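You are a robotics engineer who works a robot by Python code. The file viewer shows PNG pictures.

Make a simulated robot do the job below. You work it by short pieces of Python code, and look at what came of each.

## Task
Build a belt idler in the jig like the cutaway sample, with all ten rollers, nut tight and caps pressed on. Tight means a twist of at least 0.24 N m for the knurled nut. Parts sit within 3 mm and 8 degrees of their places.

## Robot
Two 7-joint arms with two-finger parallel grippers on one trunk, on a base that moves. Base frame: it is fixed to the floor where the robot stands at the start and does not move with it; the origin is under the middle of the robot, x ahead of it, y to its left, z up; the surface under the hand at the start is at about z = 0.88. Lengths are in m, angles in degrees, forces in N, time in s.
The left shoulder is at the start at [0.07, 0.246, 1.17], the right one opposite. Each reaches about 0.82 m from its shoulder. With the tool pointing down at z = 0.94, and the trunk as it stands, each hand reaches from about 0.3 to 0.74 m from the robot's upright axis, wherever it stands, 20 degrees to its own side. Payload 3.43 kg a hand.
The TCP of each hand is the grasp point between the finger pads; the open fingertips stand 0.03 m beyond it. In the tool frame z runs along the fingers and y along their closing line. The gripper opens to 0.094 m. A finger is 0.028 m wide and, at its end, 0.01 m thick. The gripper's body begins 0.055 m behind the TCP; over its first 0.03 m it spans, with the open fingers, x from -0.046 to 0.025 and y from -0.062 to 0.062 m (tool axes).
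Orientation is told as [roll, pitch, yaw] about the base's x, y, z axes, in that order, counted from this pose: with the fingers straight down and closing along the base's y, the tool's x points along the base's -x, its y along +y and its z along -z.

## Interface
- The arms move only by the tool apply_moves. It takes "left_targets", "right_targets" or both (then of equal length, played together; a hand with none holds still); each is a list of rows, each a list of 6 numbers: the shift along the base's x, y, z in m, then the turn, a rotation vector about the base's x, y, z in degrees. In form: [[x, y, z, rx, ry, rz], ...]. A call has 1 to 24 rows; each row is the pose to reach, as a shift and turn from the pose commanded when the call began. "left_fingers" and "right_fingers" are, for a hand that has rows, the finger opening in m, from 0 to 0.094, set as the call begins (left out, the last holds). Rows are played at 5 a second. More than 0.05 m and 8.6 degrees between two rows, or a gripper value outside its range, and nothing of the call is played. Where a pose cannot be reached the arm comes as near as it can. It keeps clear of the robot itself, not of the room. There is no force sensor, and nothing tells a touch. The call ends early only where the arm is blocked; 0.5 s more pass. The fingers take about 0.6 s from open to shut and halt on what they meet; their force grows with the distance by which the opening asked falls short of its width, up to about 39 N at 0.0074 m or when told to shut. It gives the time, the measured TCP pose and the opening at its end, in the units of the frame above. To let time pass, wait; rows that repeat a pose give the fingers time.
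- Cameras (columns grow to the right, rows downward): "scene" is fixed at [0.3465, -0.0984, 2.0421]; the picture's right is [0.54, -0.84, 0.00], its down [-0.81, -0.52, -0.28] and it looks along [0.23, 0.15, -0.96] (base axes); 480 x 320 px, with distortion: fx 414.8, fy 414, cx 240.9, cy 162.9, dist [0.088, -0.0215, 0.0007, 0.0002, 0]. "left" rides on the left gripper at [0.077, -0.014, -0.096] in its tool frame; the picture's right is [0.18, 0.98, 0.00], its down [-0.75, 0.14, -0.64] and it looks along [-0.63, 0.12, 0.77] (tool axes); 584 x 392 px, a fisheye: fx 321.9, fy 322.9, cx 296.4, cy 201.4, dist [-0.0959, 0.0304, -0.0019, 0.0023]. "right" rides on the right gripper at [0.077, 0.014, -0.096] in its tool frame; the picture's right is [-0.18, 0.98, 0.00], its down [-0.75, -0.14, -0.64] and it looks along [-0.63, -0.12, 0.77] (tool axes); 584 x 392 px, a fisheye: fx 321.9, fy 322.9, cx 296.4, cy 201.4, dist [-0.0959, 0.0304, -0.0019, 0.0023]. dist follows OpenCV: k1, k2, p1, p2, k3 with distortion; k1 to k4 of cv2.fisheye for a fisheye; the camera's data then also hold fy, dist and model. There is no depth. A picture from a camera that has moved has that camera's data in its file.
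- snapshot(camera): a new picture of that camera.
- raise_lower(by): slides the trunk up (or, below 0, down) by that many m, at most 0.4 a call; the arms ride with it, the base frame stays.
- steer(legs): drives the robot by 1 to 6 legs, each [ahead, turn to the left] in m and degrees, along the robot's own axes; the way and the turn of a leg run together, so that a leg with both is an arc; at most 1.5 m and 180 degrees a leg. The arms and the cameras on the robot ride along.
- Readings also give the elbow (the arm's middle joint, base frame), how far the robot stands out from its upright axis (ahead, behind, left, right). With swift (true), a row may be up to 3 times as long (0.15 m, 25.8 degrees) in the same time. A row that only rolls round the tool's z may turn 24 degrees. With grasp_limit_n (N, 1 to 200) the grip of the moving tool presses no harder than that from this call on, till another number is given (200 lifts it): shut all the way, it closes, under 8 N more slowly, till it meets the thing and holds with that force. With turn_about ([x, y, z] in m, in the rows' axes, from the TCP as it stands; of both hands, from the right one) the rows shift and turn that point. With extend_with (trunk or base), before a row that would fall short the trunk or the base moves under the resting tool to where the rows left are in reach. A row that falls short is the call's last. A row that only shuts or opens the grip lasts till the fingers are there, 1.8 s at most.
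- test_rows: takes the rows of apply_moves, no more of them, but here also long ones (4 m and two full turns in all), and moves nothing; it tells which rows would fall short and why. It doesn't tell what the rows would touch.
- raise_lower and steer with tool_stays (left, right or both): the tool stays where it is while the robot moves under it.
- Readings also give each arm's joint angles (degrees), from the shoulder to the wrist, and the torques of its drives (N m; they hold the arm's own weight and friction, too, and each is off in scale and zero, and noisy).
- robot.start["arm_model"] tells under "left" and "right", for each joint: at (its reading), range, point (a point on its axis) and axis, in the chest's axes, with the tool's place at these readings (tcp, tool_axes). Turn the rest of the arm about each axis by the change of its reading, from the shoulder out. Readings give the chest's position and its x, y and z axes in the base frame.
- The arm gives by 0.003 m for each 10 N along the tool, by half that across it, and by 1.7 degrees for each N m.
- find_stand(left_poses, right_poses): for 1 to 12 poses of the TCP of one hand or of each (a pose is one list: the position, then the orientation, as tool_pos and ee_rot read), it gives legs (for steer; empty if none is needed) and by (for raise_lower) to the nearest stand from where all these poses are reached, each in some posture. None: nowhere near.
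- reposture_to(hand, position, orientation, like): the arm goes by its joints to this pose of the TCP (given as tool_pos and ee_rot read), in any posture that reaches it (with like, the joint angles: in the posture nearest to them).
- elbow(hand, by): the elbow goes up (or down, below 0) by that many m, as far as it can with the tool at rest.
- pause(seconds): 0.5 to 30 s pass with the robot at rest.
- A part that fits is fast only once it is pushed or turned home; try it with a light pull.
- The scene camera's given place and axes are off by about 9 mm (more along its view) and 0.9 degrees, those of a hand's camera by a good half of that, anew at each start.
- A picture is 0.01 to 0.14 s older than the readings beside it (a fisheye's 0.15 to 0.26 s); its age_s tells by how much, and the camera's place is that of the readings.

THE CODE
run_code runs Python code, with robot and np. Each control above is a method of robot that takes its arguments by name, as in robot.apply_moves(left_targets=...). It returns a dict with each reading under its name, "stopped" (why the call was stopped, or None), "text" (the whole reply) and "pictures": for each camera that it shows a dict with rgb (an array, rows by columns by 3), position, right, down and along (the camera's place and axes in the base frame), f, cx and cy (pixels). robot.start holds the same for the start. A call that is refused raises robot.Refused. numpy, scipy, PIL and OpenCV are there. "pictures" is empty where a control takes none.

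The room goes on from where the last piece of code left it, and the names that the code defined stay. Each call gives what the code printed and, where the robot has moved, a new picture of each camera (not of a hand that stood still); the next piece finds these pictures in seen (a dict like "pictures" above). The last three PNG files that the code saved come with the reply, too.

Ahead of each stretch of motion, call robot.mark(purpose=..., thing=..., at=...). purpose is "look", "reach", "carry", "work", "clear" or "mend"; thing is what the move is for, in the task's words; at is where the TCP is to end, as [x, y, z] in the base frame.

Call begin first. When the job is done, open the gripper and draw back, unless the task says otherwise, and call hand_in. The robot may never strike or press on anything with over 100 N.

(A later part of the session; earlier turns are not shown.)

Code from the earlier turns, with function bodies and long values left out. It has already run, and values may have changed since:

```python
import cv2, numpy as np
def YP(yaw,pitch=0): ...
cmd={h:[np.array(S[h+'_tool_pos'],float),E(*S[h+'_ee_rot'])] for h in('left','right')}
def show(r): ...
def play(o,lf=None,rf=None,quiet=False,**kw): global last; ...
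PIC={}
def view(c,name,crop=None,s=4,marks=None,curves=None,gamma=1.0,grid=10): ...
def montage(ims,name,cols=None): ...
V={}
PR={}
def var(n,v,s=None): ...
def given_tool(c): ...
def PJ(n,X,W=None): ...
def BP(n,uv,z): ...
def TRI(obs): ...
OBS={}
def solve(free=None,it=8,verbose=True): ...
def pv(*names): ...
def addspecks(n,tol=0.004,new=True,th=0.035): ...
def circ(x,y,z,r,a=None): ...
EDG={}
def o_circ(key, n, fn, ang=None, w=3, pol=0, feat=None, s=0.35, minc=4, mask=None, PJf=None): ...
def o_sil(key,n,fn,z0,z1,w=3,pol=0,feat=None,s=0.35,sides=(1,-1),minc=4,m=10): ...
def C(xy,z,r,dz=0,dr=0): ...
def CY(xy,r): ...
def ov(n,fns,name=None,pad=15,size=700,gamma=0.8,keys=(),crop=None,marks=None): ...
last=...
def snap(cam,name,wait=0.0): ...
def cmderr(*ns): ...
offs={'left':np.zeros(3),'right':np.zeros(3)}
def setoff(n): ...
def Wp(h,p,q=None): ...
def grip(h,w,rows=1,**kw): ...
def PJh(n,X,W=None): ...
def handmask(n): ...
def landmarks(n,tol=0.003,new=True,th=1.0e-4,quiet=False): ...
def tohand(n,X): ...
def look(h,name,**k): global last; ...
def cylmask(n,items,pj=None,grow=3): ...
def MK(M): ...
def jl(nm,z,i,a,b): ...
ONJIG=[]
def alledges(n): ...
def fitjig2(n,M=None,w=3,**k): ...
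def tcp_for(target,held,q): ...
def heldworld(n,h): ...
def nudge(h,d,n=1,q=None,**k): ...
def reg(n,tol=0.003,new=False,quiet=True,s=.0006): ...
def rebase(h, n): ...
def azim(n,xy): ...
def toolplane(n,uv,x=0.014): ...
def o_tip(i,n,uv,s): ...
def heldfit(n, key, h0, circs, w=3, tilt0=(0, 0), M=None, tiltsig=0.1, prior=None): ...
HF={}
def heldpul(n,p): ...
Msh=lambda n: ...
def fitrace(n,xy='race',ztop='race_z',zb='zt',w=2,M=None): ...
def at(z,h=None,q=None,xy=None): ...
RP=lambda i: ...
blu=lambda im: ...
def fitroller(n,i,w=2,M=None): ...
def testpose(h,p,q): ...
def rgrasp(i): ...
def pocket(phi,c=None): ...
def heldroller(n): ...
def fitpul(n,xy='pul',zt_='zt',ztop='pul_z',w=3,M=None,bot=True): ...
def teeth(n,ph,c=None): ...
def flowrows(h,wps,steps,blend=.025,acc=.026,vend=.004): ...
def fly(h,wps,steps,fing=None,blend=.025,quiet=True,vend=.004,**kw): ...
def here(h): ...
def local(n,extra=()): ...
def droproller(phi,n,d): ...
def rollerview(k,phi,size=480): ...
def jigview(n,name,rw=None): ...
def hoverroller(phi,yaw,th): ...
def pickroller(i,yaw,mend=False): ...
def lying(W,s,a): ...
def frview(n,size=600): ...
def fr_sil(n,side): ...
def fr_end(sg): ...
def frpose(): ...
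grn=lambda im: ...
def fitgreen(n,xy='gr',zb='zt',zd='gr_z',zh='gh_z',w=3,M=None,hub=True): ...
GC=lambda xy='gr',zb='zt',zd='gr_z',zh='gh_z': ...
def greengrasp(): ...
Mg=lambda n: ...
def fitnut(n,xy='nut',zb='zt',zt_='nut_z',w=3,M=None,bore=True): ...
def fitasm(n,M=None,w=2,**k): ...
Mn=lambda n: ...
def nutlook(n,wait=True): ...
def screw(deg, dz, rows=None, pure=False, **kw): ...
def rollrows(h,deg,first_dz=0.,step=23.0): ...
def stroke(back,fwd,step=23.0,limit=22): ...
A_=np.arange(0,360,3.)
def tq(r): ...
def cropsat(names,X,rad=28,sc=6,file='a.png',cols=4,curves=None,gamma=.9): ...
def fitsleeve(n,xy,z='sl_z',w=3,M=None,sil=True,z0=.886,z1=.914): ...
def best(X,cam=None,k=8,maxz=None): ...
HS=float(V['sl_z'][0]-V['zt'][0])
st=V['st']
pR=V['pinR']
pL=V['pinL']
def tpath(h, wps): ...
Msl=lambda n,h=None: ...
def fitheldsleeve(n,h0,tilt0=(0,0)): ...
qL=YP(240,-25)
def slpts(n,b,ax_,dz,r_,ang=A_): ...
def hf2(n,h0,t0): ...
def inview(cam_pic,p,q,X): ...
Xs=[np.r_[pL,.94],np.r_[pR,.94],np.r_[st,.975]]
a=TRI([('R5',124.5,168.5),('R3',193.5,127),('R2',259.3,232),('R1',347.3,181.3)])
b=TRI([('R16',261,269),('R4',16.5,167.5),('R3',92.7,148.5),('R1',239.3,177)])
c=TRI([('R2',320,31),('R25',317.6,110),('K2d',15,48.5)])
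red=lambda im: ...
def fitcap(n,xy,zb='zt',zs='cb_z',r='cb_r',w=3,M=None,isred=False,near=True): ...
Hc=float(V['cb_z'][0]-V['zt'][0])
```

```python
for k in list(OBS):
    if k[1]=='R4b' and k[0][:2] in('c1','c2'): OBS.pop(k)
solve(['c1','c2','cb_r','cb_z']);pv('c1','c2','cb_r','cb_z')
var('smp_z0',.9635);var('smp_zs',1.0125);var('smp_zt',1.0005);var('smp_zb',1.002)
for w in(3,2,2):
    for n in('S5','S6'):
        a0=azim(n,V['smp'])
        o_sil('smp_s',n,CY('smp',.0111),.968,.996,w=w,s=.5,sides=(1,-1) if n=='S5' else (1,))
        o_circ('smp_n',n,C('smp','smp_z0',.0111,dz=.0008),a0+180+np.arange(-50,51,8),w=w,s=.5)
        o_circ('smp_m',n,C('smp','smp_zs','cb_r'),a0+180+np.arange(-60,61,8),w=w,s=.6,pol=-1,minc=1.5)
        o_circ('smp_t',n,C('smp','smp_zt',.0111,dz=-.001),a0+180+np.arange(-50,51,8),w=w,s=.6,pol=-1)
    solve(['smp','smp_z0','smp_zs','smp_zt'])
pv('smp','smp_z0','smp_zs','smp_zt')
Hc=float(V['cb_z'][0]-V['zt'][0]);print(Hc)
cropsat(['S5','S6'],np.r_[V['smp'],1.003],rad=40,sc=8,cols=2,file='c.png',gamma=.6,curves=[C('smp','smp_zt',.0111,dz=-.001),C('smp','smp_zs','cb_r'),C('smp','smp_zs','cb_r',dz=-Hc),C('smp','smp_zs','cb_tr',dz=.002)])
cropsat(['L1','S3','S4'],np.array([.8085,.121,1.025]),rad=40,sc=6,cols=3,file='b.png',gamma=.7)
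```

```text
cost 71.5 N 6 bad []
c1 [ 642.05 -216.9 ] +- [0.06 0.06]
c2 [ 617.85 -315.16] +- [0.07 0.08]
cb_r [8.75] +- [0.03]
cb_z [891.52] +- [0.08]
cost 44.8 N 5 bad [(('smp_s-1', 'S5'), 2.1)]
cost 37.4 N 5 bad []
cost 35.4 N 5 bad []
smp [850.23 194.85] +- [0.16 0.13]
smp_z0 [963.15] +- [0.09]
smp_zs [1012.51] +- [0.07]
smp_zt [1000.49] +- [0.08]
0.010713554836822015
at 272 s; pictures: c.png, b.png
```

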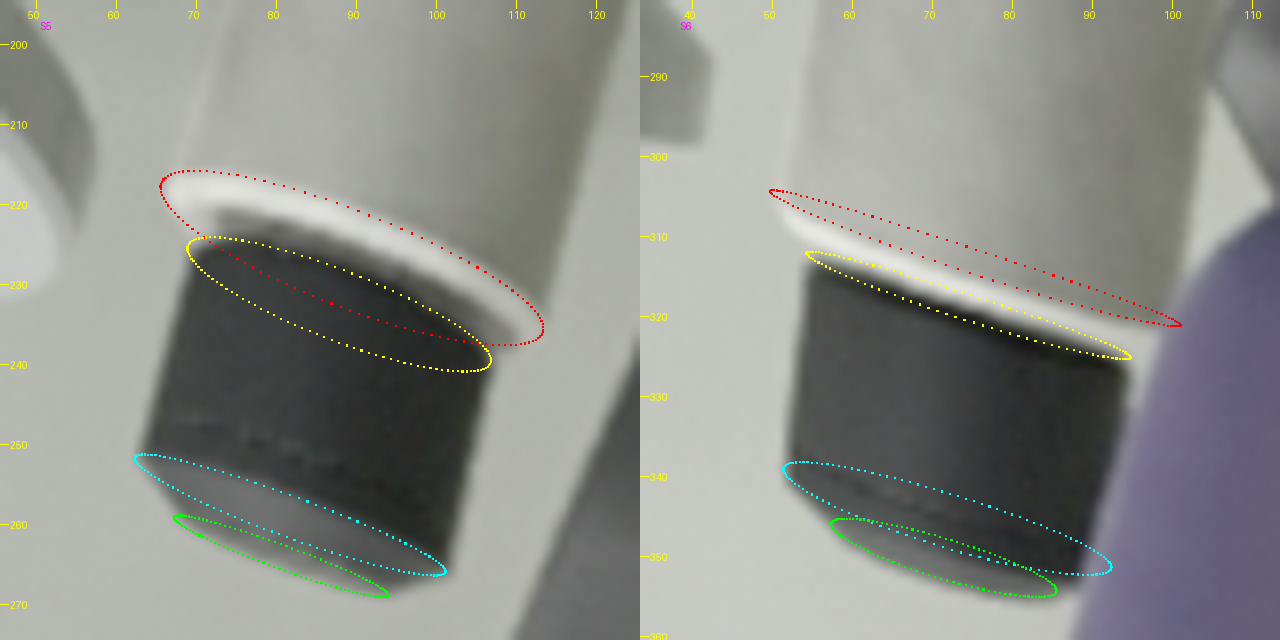

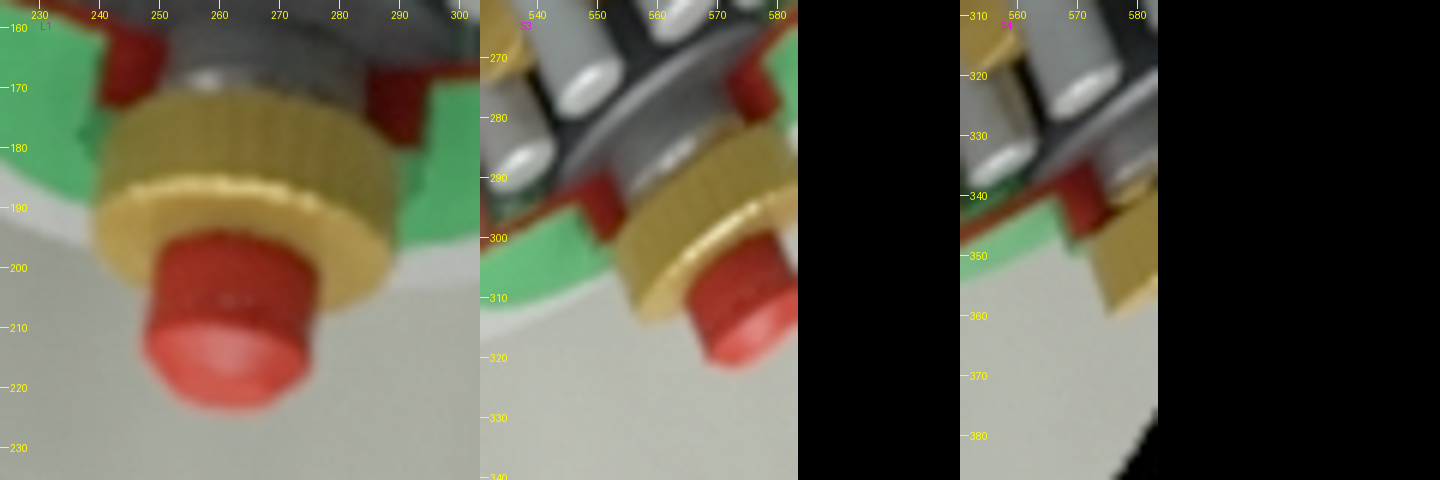

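```python
c1,c2,c3=V['c1'],V['c2'],V['c3']
print('H rest',BP('S3',(88,246),.89),BP('S3',(72,228),.89),BP('S3',(104,268),.89))
tpath('left',[(cmd['left'][0]+[0.002,0.004,.06],qL),((.625,.35,1.01),YP(285,-25))])
for ywL in(60,45,30,-105):
    print(ywL)
    tpath('right',[(np.r_[c1,1.0],YP(-25)),(np.r_[c1,.913],YP(-30)),(np.r_[c1,1.0],YP(-35)),(np.r_[pR,1.0],YP(-60)),(np.r_[pR,.965],YP(-60)),(np.r_[pR,1.0],YP(-60)),(np.r_[c2,1.0],YP(-40)),(np.r_[c2,.913],YP(-35)),(np.r_[c2,1.03],YP(-30)),((.60,0,1.03),YP((ywL-30)/2)),(np.r_[pL,1.02],YP(ywL)),(np.r_[pL,.965],YP(ywL))])
print(last['right_elbow'])
```

```text
H rest [ 0.462  -0.2634  0.89  ] [ 0.4332 -0.2468  0.89  ] [ 0.494  -0.2933  0.89  ]
every row is in reach
60
right hand would fall short: row 11, 12 (row 11: joint 7 at its end (1 is at the shoulder); short by 0.102 m and 23.0 degrees; another posture of the arm reaches the last pose; with extend_with the robot looks for a place from which the rows are in reach)
45
right hand would fall short: row 11, 12 (row 11: joint 7 at its end (1 is at the shoulder); short by 0.039 m and 7.0 degrees; no clear posture reaches the last pose from here; it does with the base 0.1 m ahead and 0.0 to the left; it does with the tool turned by [11.0, 11.0, 0.0] degrees about the base axes; with extend_with the robot looks for a place from which the rows are in reach)
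30
right hand would fall short: row 12 (row 12: the arm would meet the other arm; short by 0.046 m and 0.0 degrees; another posture of the arm reaches the last pose; with extend_with the robot looks for a place from which the rows are in reach)
-105
right hand would fall short: row 11, 12 (row 11: the arm would meet the other arm; short by 0.072 m and 14.0 degrees; the last pose is in reach with the trunk moved by -0.15 m; with extend_with the robot looks for a place from which the rows are in reach)
[0.3548, -0.433, 1.3091]
at 272 s; pictures: scene
```

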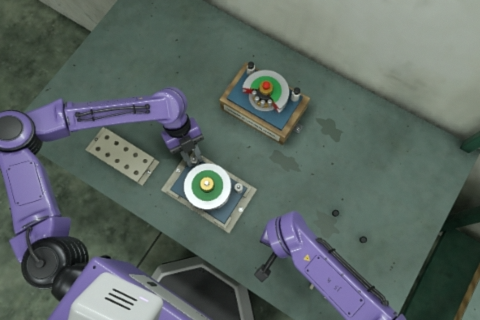

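```python
def fly2(lw,ls,rw,rs,lf=None,rf=None,blend=.025):
    a=flowrows('left',[Wp('left',*w) for w in lw],ls,blend);b=flowrows('right',[Wp('right',*w) for w in rw],rs,blend)
    n=max(len(a),len(b));a+=[a[-1]]*(n-len(a));b+=[b[-1]]*(n-len(b))
    r=play({'left':a,'right':b},lf=lf,rf=rf,quiet=True)
    if r['stopped']: raise RuntimeError('stopped')
robot.mark(purpose='clear',thing='sleeve',at=[.625,.35,1.01])
r=grip('left',0.04,quiet=True)
offs['right']=np.array([.0023,.0004,.001]);qc1=YP(-30)
robot.mark(purpose='reach',thing='black cap',at=[float(c1[0]),float(c1[1]),.913])
p_=cmd['left'][0]+offs['left']
fly2([(p_+[0.004,0.007,.06],qL),((.625,.35,1.01),YP(285,-25))],[.025,.04],[(np.r_[c1,.99],YP(-27)),(np.r_[c1,.9145],qc1)],[.045,.02],rf=.038,blend=.03)
look('right','C1');snap('left','LC1');reg('LC1')
for w in(5,3,2): fitcap('C1','c1',w=w);local('C1')
addspecks('C1',.004,False);local('C1');cmderr('C1');show(last)
print('cap in hand',tohand('C1',np.r_[c1,V['zt']])*1000)
ov('C1',[C('c1','zt','cb_r'),C('c1','cb_z','cb_r'),C('c1','cb_t','cb_tr')],'a.png',pad=50,keys=('c1',),gamma=.6)
view(PIC['LC1'],'b.png',(60,90,240,240),6,gamma=.8)
```

```text
C1 specks 15 matched 8
C1 true-cmd [1.9  0.68 1.65] [-0.09 -0.02  0.25] +- [0.06 0.06 0.07] true-read [-2.33 -0.92  2.01] [-0.09 -0.08  0.03]
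left [0.6244 0.3487 1.008 ] [0.5, -25.1, -75.2] gap 0.0394 err [ 0.7 -0.6 -1. ] J [107.6, 75.1, 71.6, 97.0, -39.5, -87.5, -31.8]
right [ 0.6423 -0.2178  0.915 ] [-0.1, 0.1, -29.7] gap 0.0382 err [ 2.5491 -0.5     1.5   ] J [112.2, 40.1, 50.4, 94.9, 84.8, 76.5, -126.6]
t 275.6 stopped None chest [0.1098, 0.0009, 1.1671]
cap in hand [[  0.4542  -0.0011 -34.3399]]
at 276 s; pictures: scene, right, left, a.png, b.png
```

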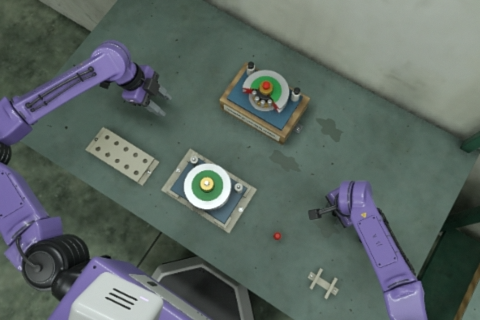

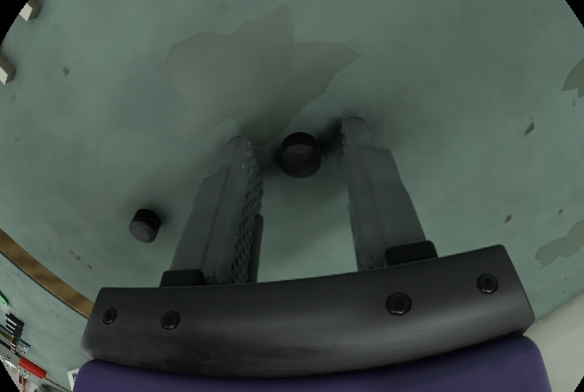

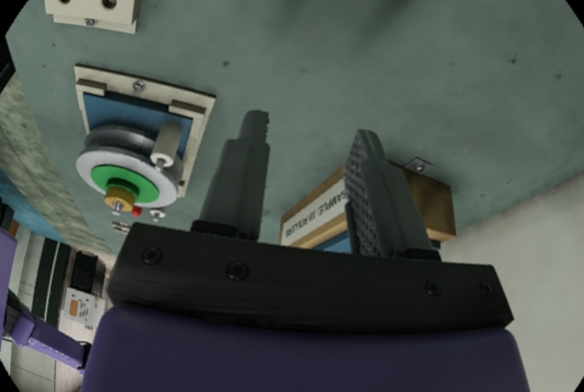

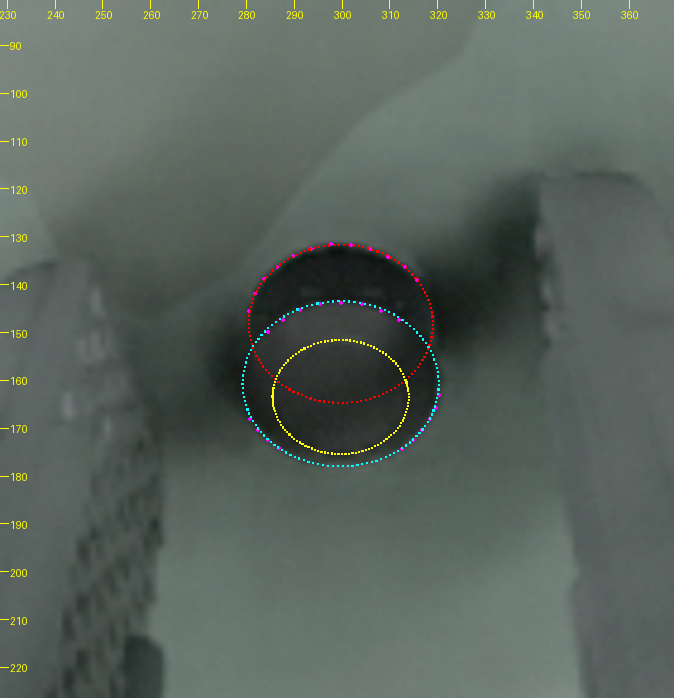

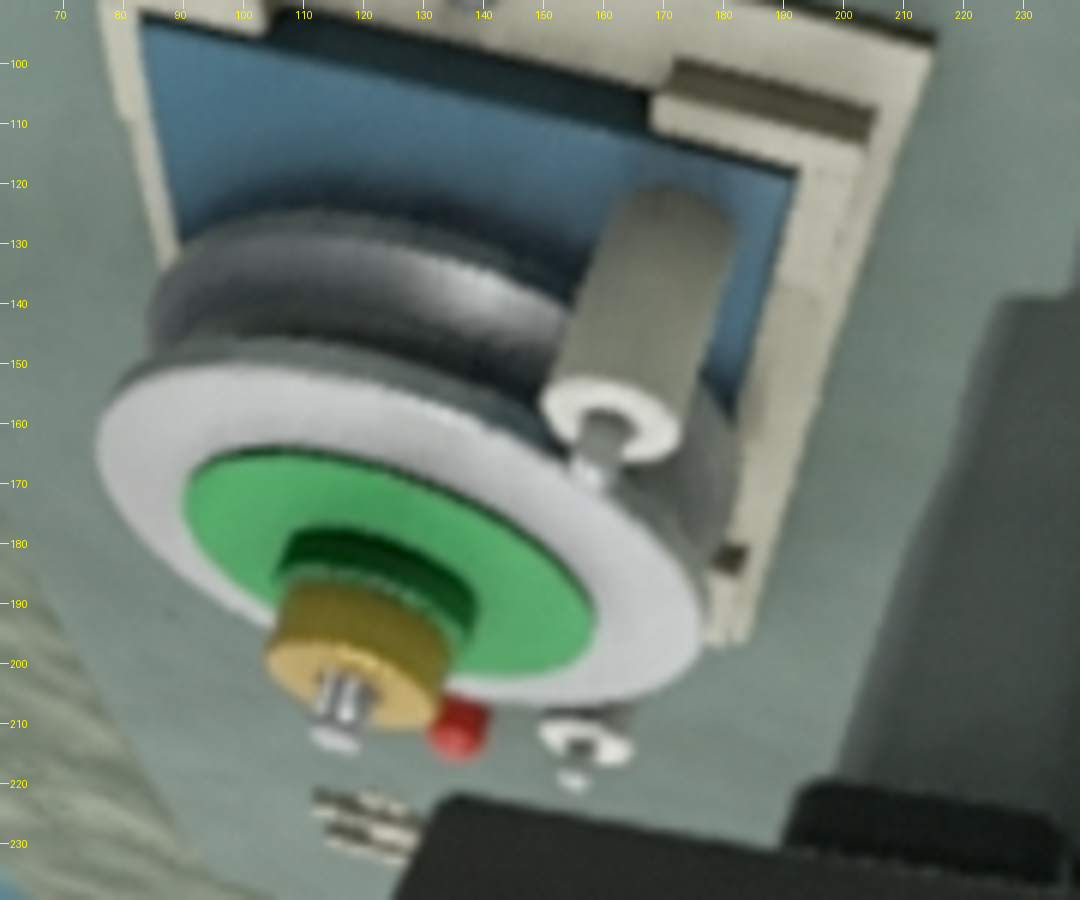

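```python
offs['right']=np.array([.0019,.0007,.0016])
r=play({'right':[(cmd['right'][0]+[0,0,-.002],qc1)]*4},rf=0.0,quiet=True,grasp_limit_n=200);print(r['right_finger_gap'],r['stopped'])
look('right','C2')
addspecks('C2',.004,False);local('C2');cmderr('C2')
hc1=tohand('C2',np.r_[c1,V['zt']])[0];print(hc1*1000)
CR=float(V['cb_r'][0])
def capcur(n,h,r_=None,hc_=None,top=(.0127,.006)): 
    r_=r_ or CR;hc_=hc_ or Hc
    return [PJh(n,circ(h[0],h[1],h[2]+dz,rr,A_[::3])) for dz,rr in[(0,r_),(hc_,r_),top]]
view(PIC['C2'],'a.png',(260,110,340,200),9,gamma=.5,curves=capcur('C2',hc1))
for ywL in(35,30,-105,-120):
    print(ywL)
    tpath('right',[(np.r_[c1,1.0],YP(-35)),(np.r_[pR,1.0],YP(-60)),(np.r_[pR,.965],YP(-60)),(np.r_[pR,1.0],YP(-60)),(np.r_[c2,1.0],YP(-40)),(np.r_[c2,.913],YP(-35)),(np.r_[c2,1.03],YP(-30)),((.60,0,1.03),YP((ywL-30)/2)),(np.r_[pL,1.02],YP(ywL)),(np.r_[pL,.965],YP(ywL))])
```

```text
0.0166 None
C2 specks 16 matched 6
C2 true-cmd [2.14 0.54 2.87] [ 0.06 -0.03  0.31] +- [0.09 0.1  0.11] true-read [-2.05 -1.11  1.56] [ 0.08 -0.04  0.1 ]
[  0.2094  -0.0781 -33.5547]
35
every row is in reach
30
every row is in reach
-105
every row is in reach
-120
every row is in reach
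at 277 s; pictures: scene, right, a.png
```

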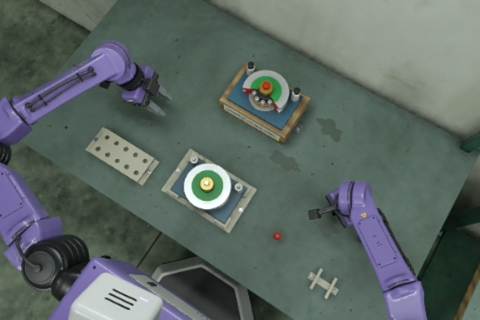

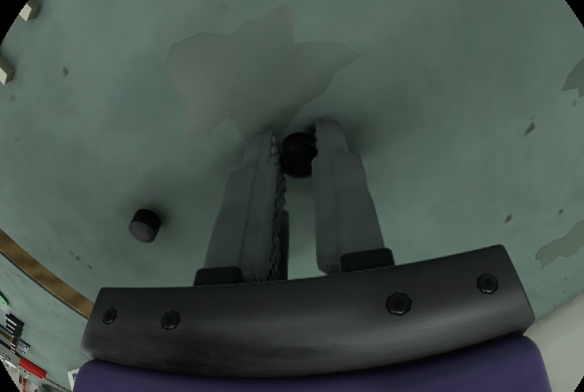

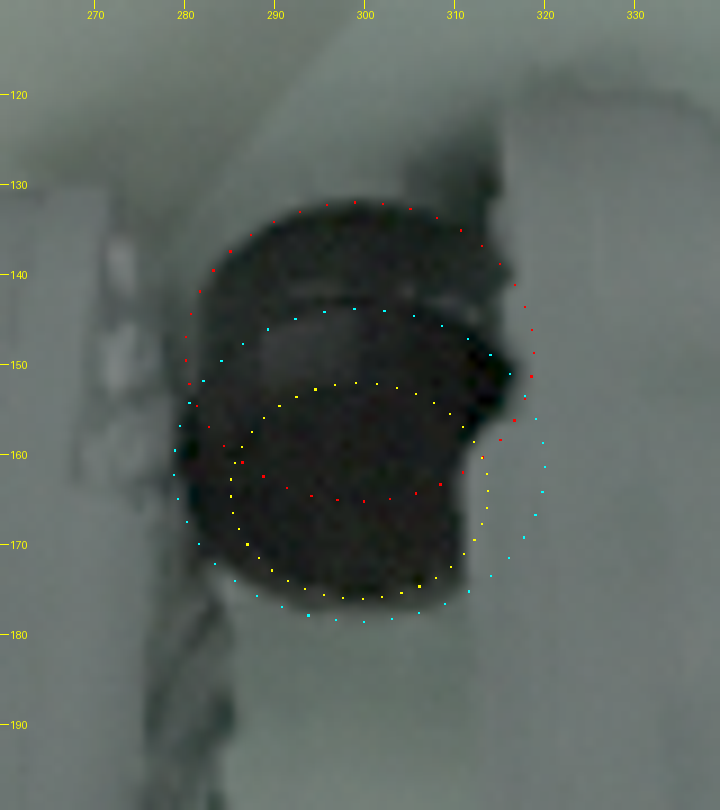

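```python
hc1=np.array([0,0,-.0336]);qcR=YP(-60);offs['right']=np.array([.002,.0005,.0012])
robot.mark(purpose='carry',thing='black cap',at=[float(v) for v in at(.9485,hc1,qcR,pR)])
fly('right',[(np.r_[c1,.99],YP(-33)),(at(.975,hc1,qcR,pR),YP(-59)),(at(.9485,hc1,qcR,pR),qcR)],[.03,.05,.014],blend=.022)
look('right','C3');snap('left','LC3');reg('LC3')
show(last)
ONJIG+= [(pR[0],pR[1],.8964,.9336,.0112),(pL[0],pL[1],.8964,.9336,.0112)]
view(PIC['C3'],'a.png',(200,20,400,220),5,gamma=.6)
view(PIC['LC3'],'b.png',(130,190,190,240),14,gamma=.8)
```

```text
left [0.6251 0.349  1.0086] [0.5, -25.1, -75.3] gap 0.0394 err [ 1.4 -0.3 -0.4] J [107.6, 75.0, 71.6, 96.9, -39.4, -87.6, -31.8]
right [0.5508 0.0453 0.983 ] [0.2, -0.3, -59.8] gap 0.0166 err [ 1.6853 -0.8097  2.1   ] J [113.7, 7.8, 66.7, 93.7, 89.4, 83.4, -67.5]
t 280.4 stopped None chest [0.1112, 0.0006, 1.1686]
at 280 s; pictures: scene, right, a.png, b.png
```

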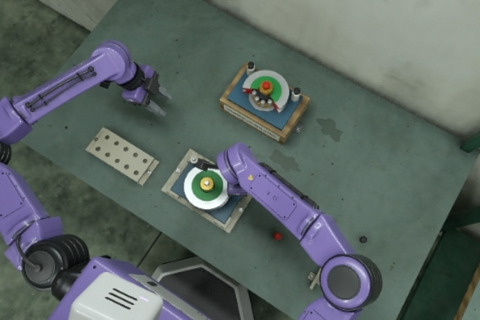

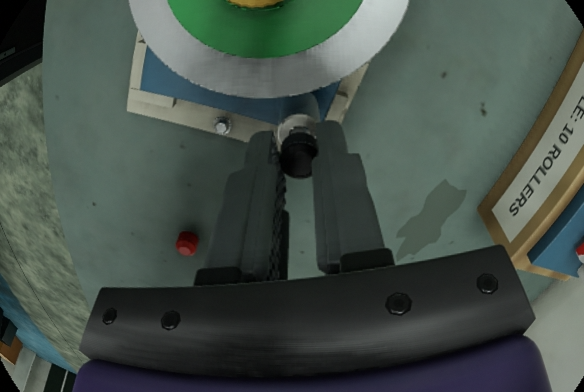

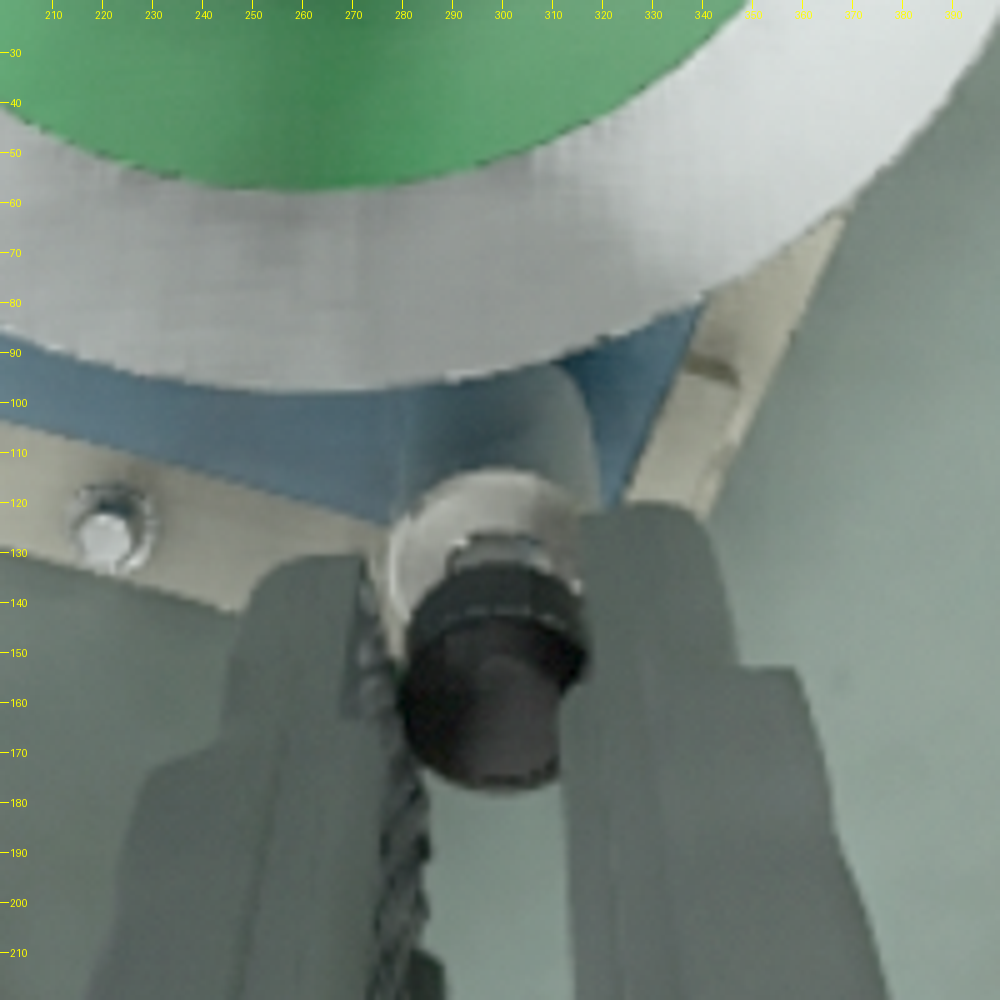

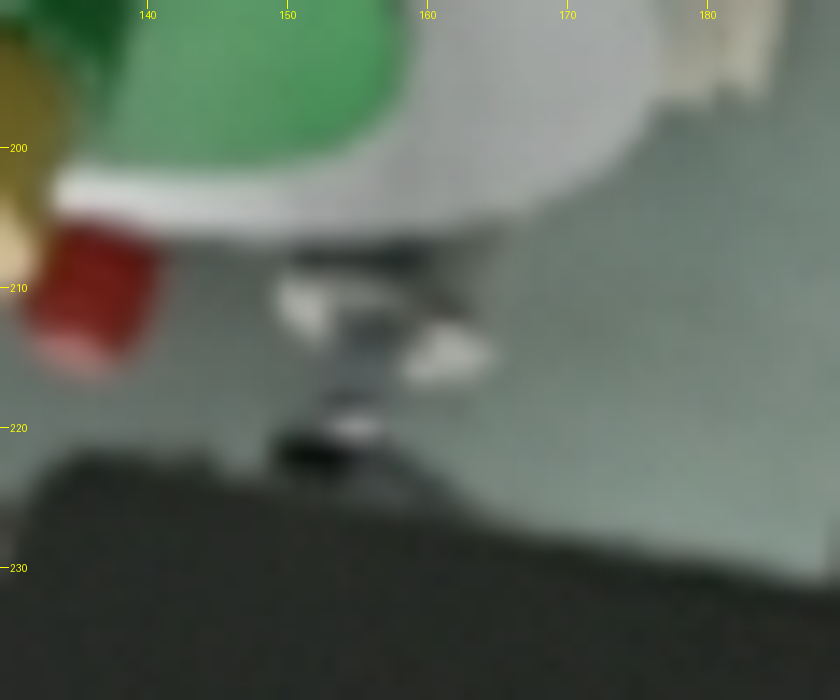

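```python
var('slj_z',.9336)
def caplook(n,pin,h,r_=None,hc_=None,zs='slj_z',isred=False,fitxy=True):
    r_=r_ or CR;hc_=hc_ or Hc
    M=cylmask(n,[(h[0],h[1],h[2],h[2]+hc_+.002,r_)],PJh,grow=2);a0=azim(n,V[pin])
    for w in(4,2,2):
        fitasm(n,M,w)
        for k in list(OBS):
            if k[1]==n and k[0].startswith('pin'): OBS.pop(k)
        if pin!='st': o_circ('slj'+pin,n,C(pin,zs,.0110,dz=-.001),a0+180+np.arange(-60,61,8),w=min(w,3),pol=-1,mask=MK(M|handmask(n)),s=.5)
        addspecks(n,.004,False) if w==4 else None
        local(n)
    cmderr(n)
    kw=(-1,.4,red) if isred else (1,.4)
    p=heldfit(n,'cap',h,[(.0002,r_,180+np.arange(-56,57,7))+kw,(hc_,r_,np.arange(-50,51,7))+kw],w=2,tiltsig=.01,M=np.zeros((392,584),bool),prior=lambda p:np.array([(p[2]-h[2])/.0006]*6))
    cw=heldworld(n,p[:3]);print('cap bottom - pin',((cw-np.r_[V[pin],.945 if pin!='st' else .9715])*1000).round(2),'z',cw[2].round(4))
    return p,cw
p,cw=caplook('C3','pinR',hc1)
view(PIC['C3'],'a.png',(260,90,340,190),9,gamma=.6,curves=[c_[::3] for c_ in HF['C3'][0]]+[PJ('C3',circ(*pR,.9326,.011,A_[::3])),PJ('C3',circ(*pR,.9336,.0053,A_[::3]))],marks=np.vstack([HF['C3'][1],EDG[('sljpinR','C3')]]))
```

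```text
C3 specks 12 matched 9
C3 true-cmd [1.52 0.23 1.62] [-0.16 -0.4   0.38] +- [0.11 0.07 0.1 ] true-read [-1.95 -0.55 -0.18] [ 0.   -0.21  0.08]
cap held [  0.07   0.01 -33.58] tilt [ 0.03 -0.06] +- [0.14 0.09 0.21] [0.56 0.57] rms 0.89 39
cap bottom - pin [-0.2  -0.41  3.94] z 0.9489
at 280 s; pictures: a.png
```

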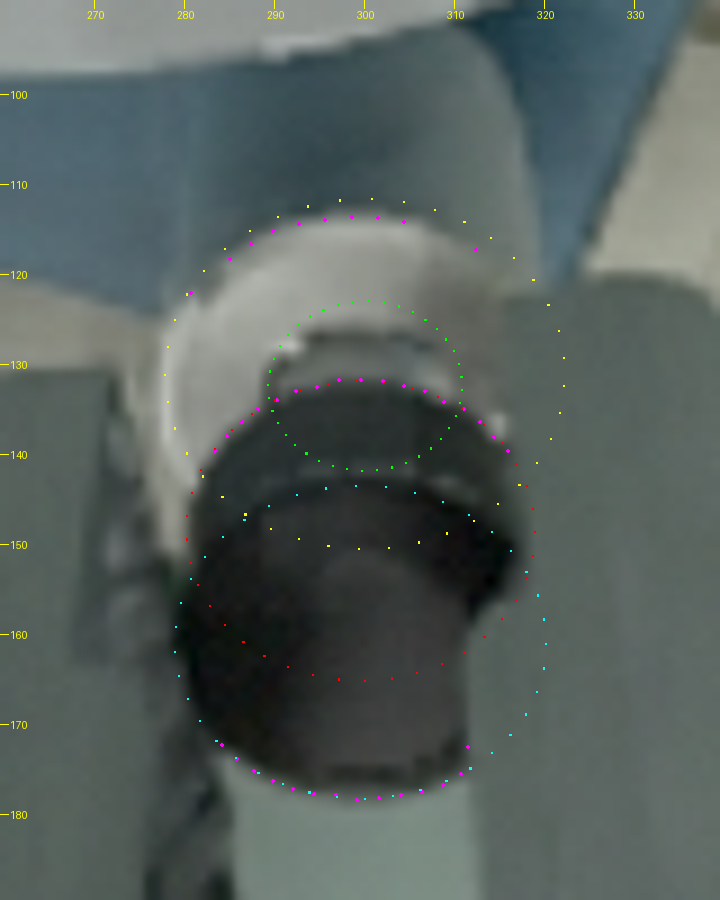

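```python
offs['right']=np.array([.0019,.0003,.0016])
robot.mark(purpose='work',thing='black cap',at=[float(v) for v in at(.9351,hc1,qcR,pR)])
print(last['right_joint torques'])
r=play({'right':[(at(z,hc1,qcR,pR)-offs['right'],qcR) for z in(.9455,.9425,.9395,.9365,.9335,.931)]},quiet=True);print(r['stopped'],r['right_joint torques'])
look('right','C4');snap('left','LC4');reg('LC4')
p,cw=caplook('C4','pinR',hc1);show(last)
im1=view(PIC['C4'],None,(260,90,340,190),8,gamma=.6,curves=[c_[::3] for c_ in HF['C4'][0]]+[PJ('C4',circ(*pR,.9326,.011,A_[::3]))],marks=HF['C4'][1])
im2=view(PIC['LC4'],None,(135,195,180,240),14,gamma=.8)
montage([im1,im2],'a.png')
```

```text
[14.56, 3.43, 7.86, -3.36, 0.15, 0.15, -0.07]
None [10.11, 2.21, 3.15, -1.24, -0.01, 0.12, -0.11]
C4 specks 9 matched 2
C4 true-cmd [2.06 0.02 3.57] [ 0.11 -0.39  0.13] +- [0.22 0.25 0.52] true-read [ 0.65  0.58 -3.84] [-0.   -0.05 -0.17]
cap held [ -0.09   0.12 -33.45] tilt [0.13 0.07] +- [0.15 0.1  0.23] [0.59 0.57] rms 1.24 37
cap bottom - pin [  0.45  -0.07 -11.88] z 0.9331
left [0.6234 0.349  1.0098] [0.6, -25.1, -75.3] gap 0.0394 err [-0.3 -0.3  0.8] J [107.5, 75.0, 72.0, 96.9, -39.3, -87.9, -31.5]
right [0.5506 0.0456 0.9694] [0.4, -0.1, -59.6] gap 0.0166 err [ 1.3853 -0.7097  6.4   ] J [112.8, 7.5, 65.9, 93.5, 89.1, 81.8, -66.7]
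t 282.5 stopped None chest [0.108, -0.001, 1.1653]
at 282 s; pictures: scene, right, a.png
```

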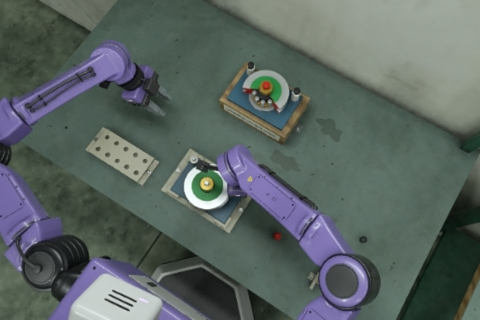

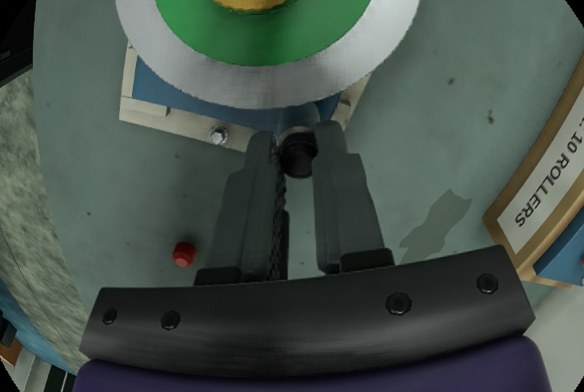

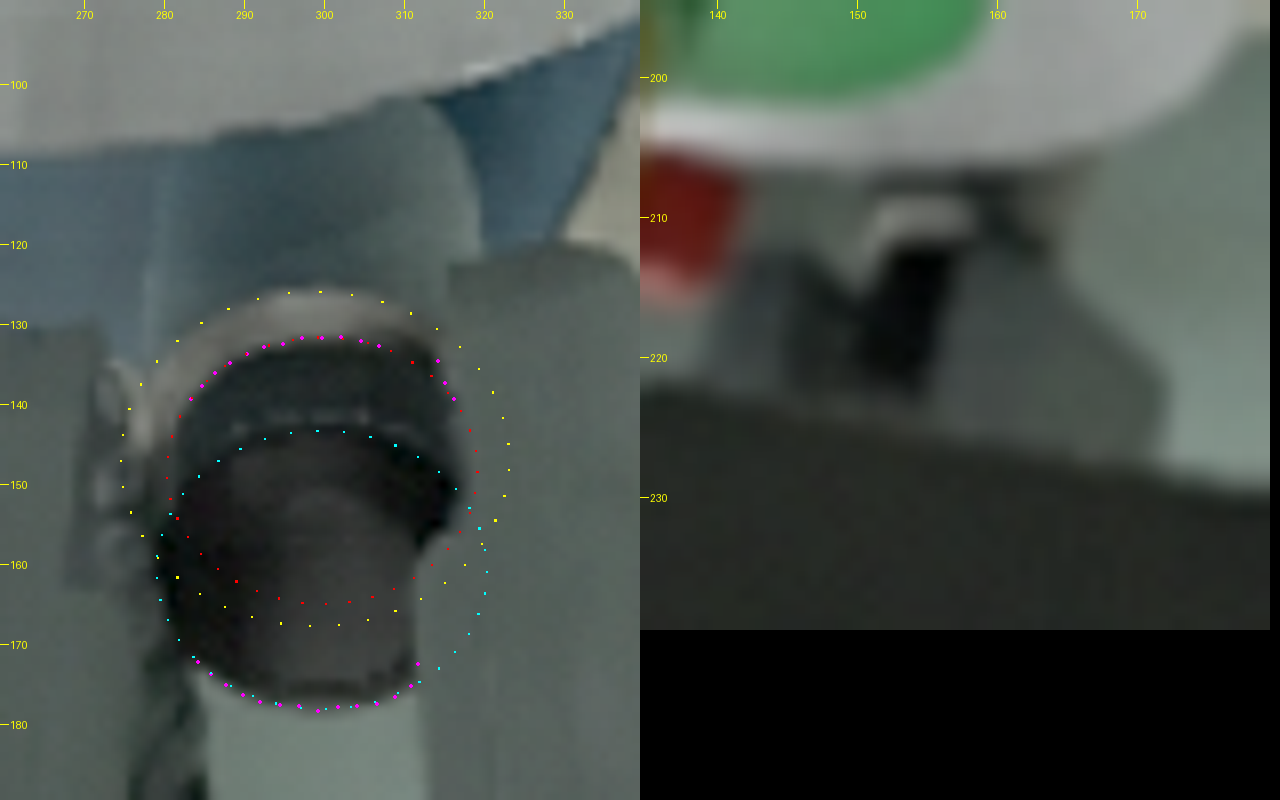

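```python
def regpress(n,z):
    # start from the commanded pose lifted to the expected TCP height; no prior on the commanded height
    c=PIC[n];h=c['cam'];p,R=given_tool(c);t=c['cmd'][0]+offs[h];t=np.r_[t[:2],z]
    for k in list(OBS):
        if k[1]==n: OBS.pop(k)
    var('v_'+n,np.r_[t-p,0,0,0]);PR['v_'+n]=(V['v_'+n].copy(),np.r_[.001,.001,.003,[np.radians(.25)]*3])
    landmarks(n,.003,False,quiet=True)
for z in(.9670,.9690,.9710):
    regpress('C4',z);p,cw=caplook('C4','pinR',hc1)
    print([k[0] for k in OBS if k[1]=='C4'])
print([k[0] for k in OBS if k[1]=='C3'])
ov('C4',[C('pj','pj_z','pul_r'),C('pinR','slj_z',.011,dz=-.001)],'a.png',crop=(80,0,480,280),size=1200,keys=('pj','pl','jb','slj'))
```

```text
C4 specks 9 matched 3
C4 true-cmd [0.52 0.4  7.14] [-0.09 -0.75  0.42] +- [0.13 0.12 0.14] true-read [-0.89  0.96 -0.28] [-0.21 -0.42  0.12]
cap held [ -0.09   0.12 -33.45] tilt [0.13 0.07] +- [0.15 0.1  0.23] [0.59 0.57] rms 1.24 37
cap bottom - pin [-0.87  0.19 -8.31] z 0.9367
['lm9', 'lm10', 'lm12', 'lm29', 'lm83', 'lm133', 'lm171', 'pl2', 'jb0', 'jb2', 'pj_t', 'sljpinR', 'sp85', 'sp81', 'sp51']
C4 specks 9 matched 7
C4 true-cmd [0.74 0.38 7.09] [-0.1  -0.68  0.44] +- [0.13 0.08 0.1 ] true-read [-0.67  0.94 -0.32] [-0.21 -0.35  0.14]
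cap held [ -0.09   0.12 -33.45] tilt [0.13 0.07] +- [0.15 0.1  0.23] [0.59 0.57] rms 1.24 37
cap bottom - pin [-0.7   0.16 -8.35] z 0.9366
['lm5', 'lm9', 'lm10', 'lm12', 'lm29', 'lm70', 'lm82', 'lm83', 'lm116', 'lm117', 'lm119', 'lm120', 'lm133', 'lm171', 'lm209', 'pl2', 'jb0', 'jb2', 'pj_t', 'sljpinR', 'sp85', 'sp81', 'sp51', 'sp55', 'sp59', 'sp57', 'sp34']
C4 specks 9 matched 7
C4 true-cmd [0.86 0.33 7.16] [-0.06 -0.65  0.41] +- [0.13 0.08 0.09] true-read [-0.55  0.89 -0.25] [-0.17 -0.31  0.11]
cap held [ -0.09   0.12 -33.45] tilt [0.13 0.07] +- [0.15 0.1  0.23] [0.59 0.57] rms 1.24 37
cap bottom - pin [-0.6   0.13 -8.29] z 0.9367
['lm5', 'lm9', 'lm10', 'lm12', 'lm29', 'lm70', 'lm82', 'lm83', 'lm116', 'lm117', 'lm119', 'lm120', 'lm133', 'lm171', 'lm209', 'pl2', 'jb0', 'jb2', 'pj_t', 'sljpinR', 'sp85', 'sp15', 'sp72', 'sp55', 'sp59', 'sp57', 'sp34']
['cmd', 'lm5', 'lm9', 'lm10', 'lm12', 'lm29', 'lm70', 'lm82', 'lm83', 'lm87', 'lm117', 'lm119', 'lm120', 'lm133', 'lm168', 'lm169', 'lm171', 'lm209', 'pl2', 'jb0', 'jb2', 'pj_t', 'sljpinR', 'sp85', 'sp81', 'sp72', 'sp21', 'sp55', 'sp59', 'sp57', 'sp34', 'sp83']
at 282 s; pictures: a.png
```

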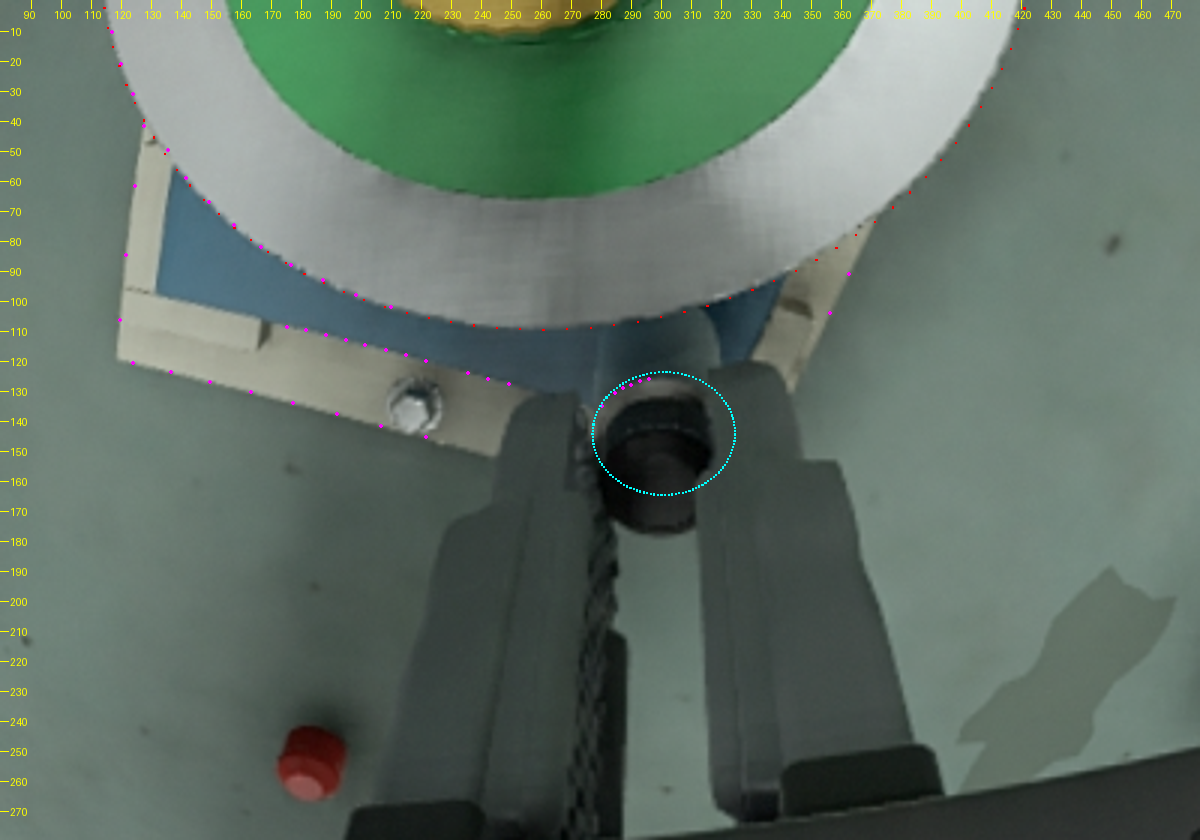

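```python
r=play({'right':[(at(z,hc1,qcR,pR)-offs['right'],qcR) for z in(.929,.9268)]},quiet=True);print(r['stopped'],r['right_joint torques'])
look('right','C5');snap('left','LC5');reg('LC5')
regpress('C5',.9695);p,cw=caplook('C5','pinR',hc1);p,cw=caplook('C5','pinR',p[:3]);show(last)
ims=[view(PIC[n],None,(260,90,340,190),7,gamma=.6) for n in('C4','C5')]+[view(PIC[n],None,(135,195,180,230),12,gamma=.8) for n in('LC4','LC5')]
montage(ims,'a.png',2)
```

```text
None [5.67, -0.5, 1.16, -0.34, 0.27, -0.08, -0.1]
C5 specks 10 matched 9
C5 true-cmd [ 1.11  0.18 11.38] [-0.01 -0.77  0.27] +- [0.15 0.08 0.09] true-read [0.77 0.12 0.62] [-0.   -0.25  0.12]
cap held [ -0.07   0.05 -33.53] tilt [0.1  0.01] +- [0.14 0.1  0.22] [0.58 0.57] rms 0.94 35
cap bottom - pin [-0.33 -0.04 -8.35] z 0.9367
C5 specks 10 matched 9
C5 true-cmd [ 1.04  0.21 11.37] [-0.03 -0.8   0.28] +- [0.15 0.08 0.09] true-read [0.7  0.16 0.6 ] [-0.02 -0.27  0.12]
cap held [ -0.1    0.05 -33.48] tilt [0.09 0.01] +- [0.14 0.1  0.22] [0.58 0.57] rms 0.93 35
cap bottom - pin [-0.4   0.01 -8.31] z 0.9367
left [0.6237 0.3474 1.0102] [0.6, -25.1, -75.3] gap 0.0394 err [ 0.  -1.9  1.2] J [107.5, 75.0, 72.0, 96.9, -39.3, -87.9, -31.5]
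right [0.5505 0.0457 0.9694] [0.6, -0.2, -59.9] gap 0.0166 err [ 1.2853 -0.6097 10.6   ] J [112.8, 7.3, 65.8, 93.4, 88.9, 81.8, -66.5]
t 283.6 stopped None chest [0.108, -0.0011, 1.166]
at 284 s; pictures: scene, a.png
```

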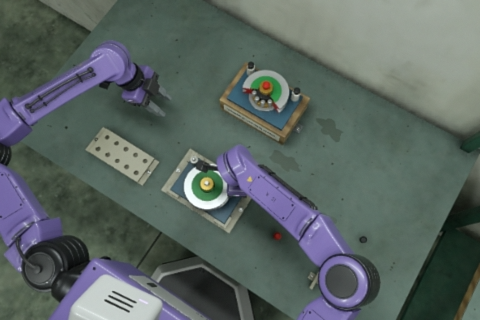

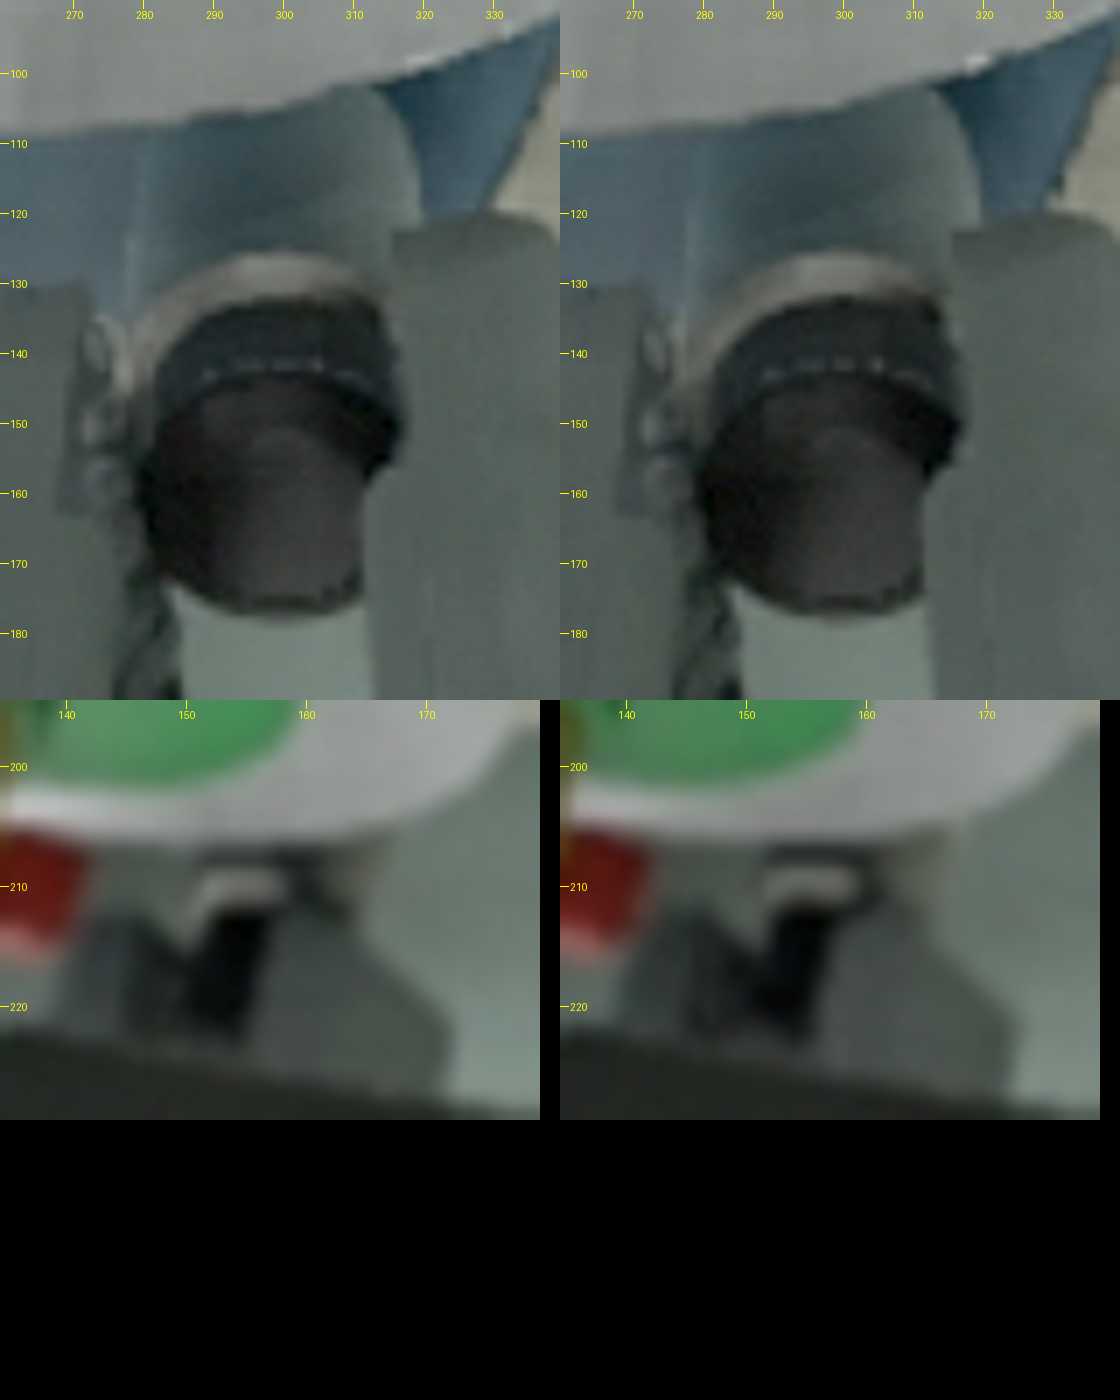

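```python
r=play({'right':[(at(z,hc1,qcR,pR)-offs['right'],qcR) for z in(.932,.9365,.9387)]},quiet=True);print(r['stopped'],r['right_joint torques'])
look('right','C6');snap('left','LC6');reg('LC6')
regpress('C6',.970);p,cw=caplook('C6','pinR',hc1);p,cw=caplook('C6','pinR',p[:3]);show(last);print(last['right_joint torques'])
ims=[view(PIC[n],None,(260,90,340,190),7,gamma=.6) for n in('C5','C6')]
montage(ims,'a.png',2)
ims=[view(PIC[n],None,(135,195,180,230),12,gamma=.8) for n in('LC5','LC6')]
montage(ims,'b.png',2)
```

```text
None [15.92, 4.17, 8.11, -4.56, -0.29, 0.22, -0.08]
C6 specks 11 matched 9
C6 true-cmd [0.32 0.64 0.07] [-0.22 -0.51  0.49] +- [0.12 0.08 0.1 ] true-read [-1.59  0.15  0.28] [-0.11 -0.4   0.13]
cap held [ -0.     0.03 -33.55] tilt [0.13 0.01] +- [0.14 0.11 0.22] [0.59 0.57] rms 1.02 37
cap bottom - pin [-1.26  0.23 -7.78] z 0.9372
C6 specks 11 matched 9
C6 true-cmd [0.31 0.67 0.06] [-0.23 -0.51  0.49] +- [0.12 0.08 0.1 ] true-read [-1.6   0.17  0.27] [-0.12 -0.4   0.13]
cap held [ -0.03   0.03 -33.51] tilt [0.12 0.01] +- [0.14 0.11 0.22] [0.59 0.57] rms 1.01 37
cap bottom - pin [-1.27  0.27 -7.74] z 0.9373
left [0.6245 0.3497 1.0088] [0.5, -25.1, -75.3] gap 0.0394 err [ 0.8  0.4 -0.2] J [107.6, 75.0, 72.0, 96.9, -39.3, -88.0, -31.5]
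right [0.5504 0.0455 0.9709] [0.1, -0.1, -59.7] gap 0.0166 err [ 1.1853 -0.8097  0.2   ] J [112.9, 7.6, 66.0, 93.7, 89.3, 82.1, -66.8]
t 284.9 stopped None chest [0.1096, 0.0007, 1.1649]
[15.96, 4.37, 7.64, -4.16, -0.35, 0.21, -0.13]
at 285 s; pictures: scene, a.png, b.png
```

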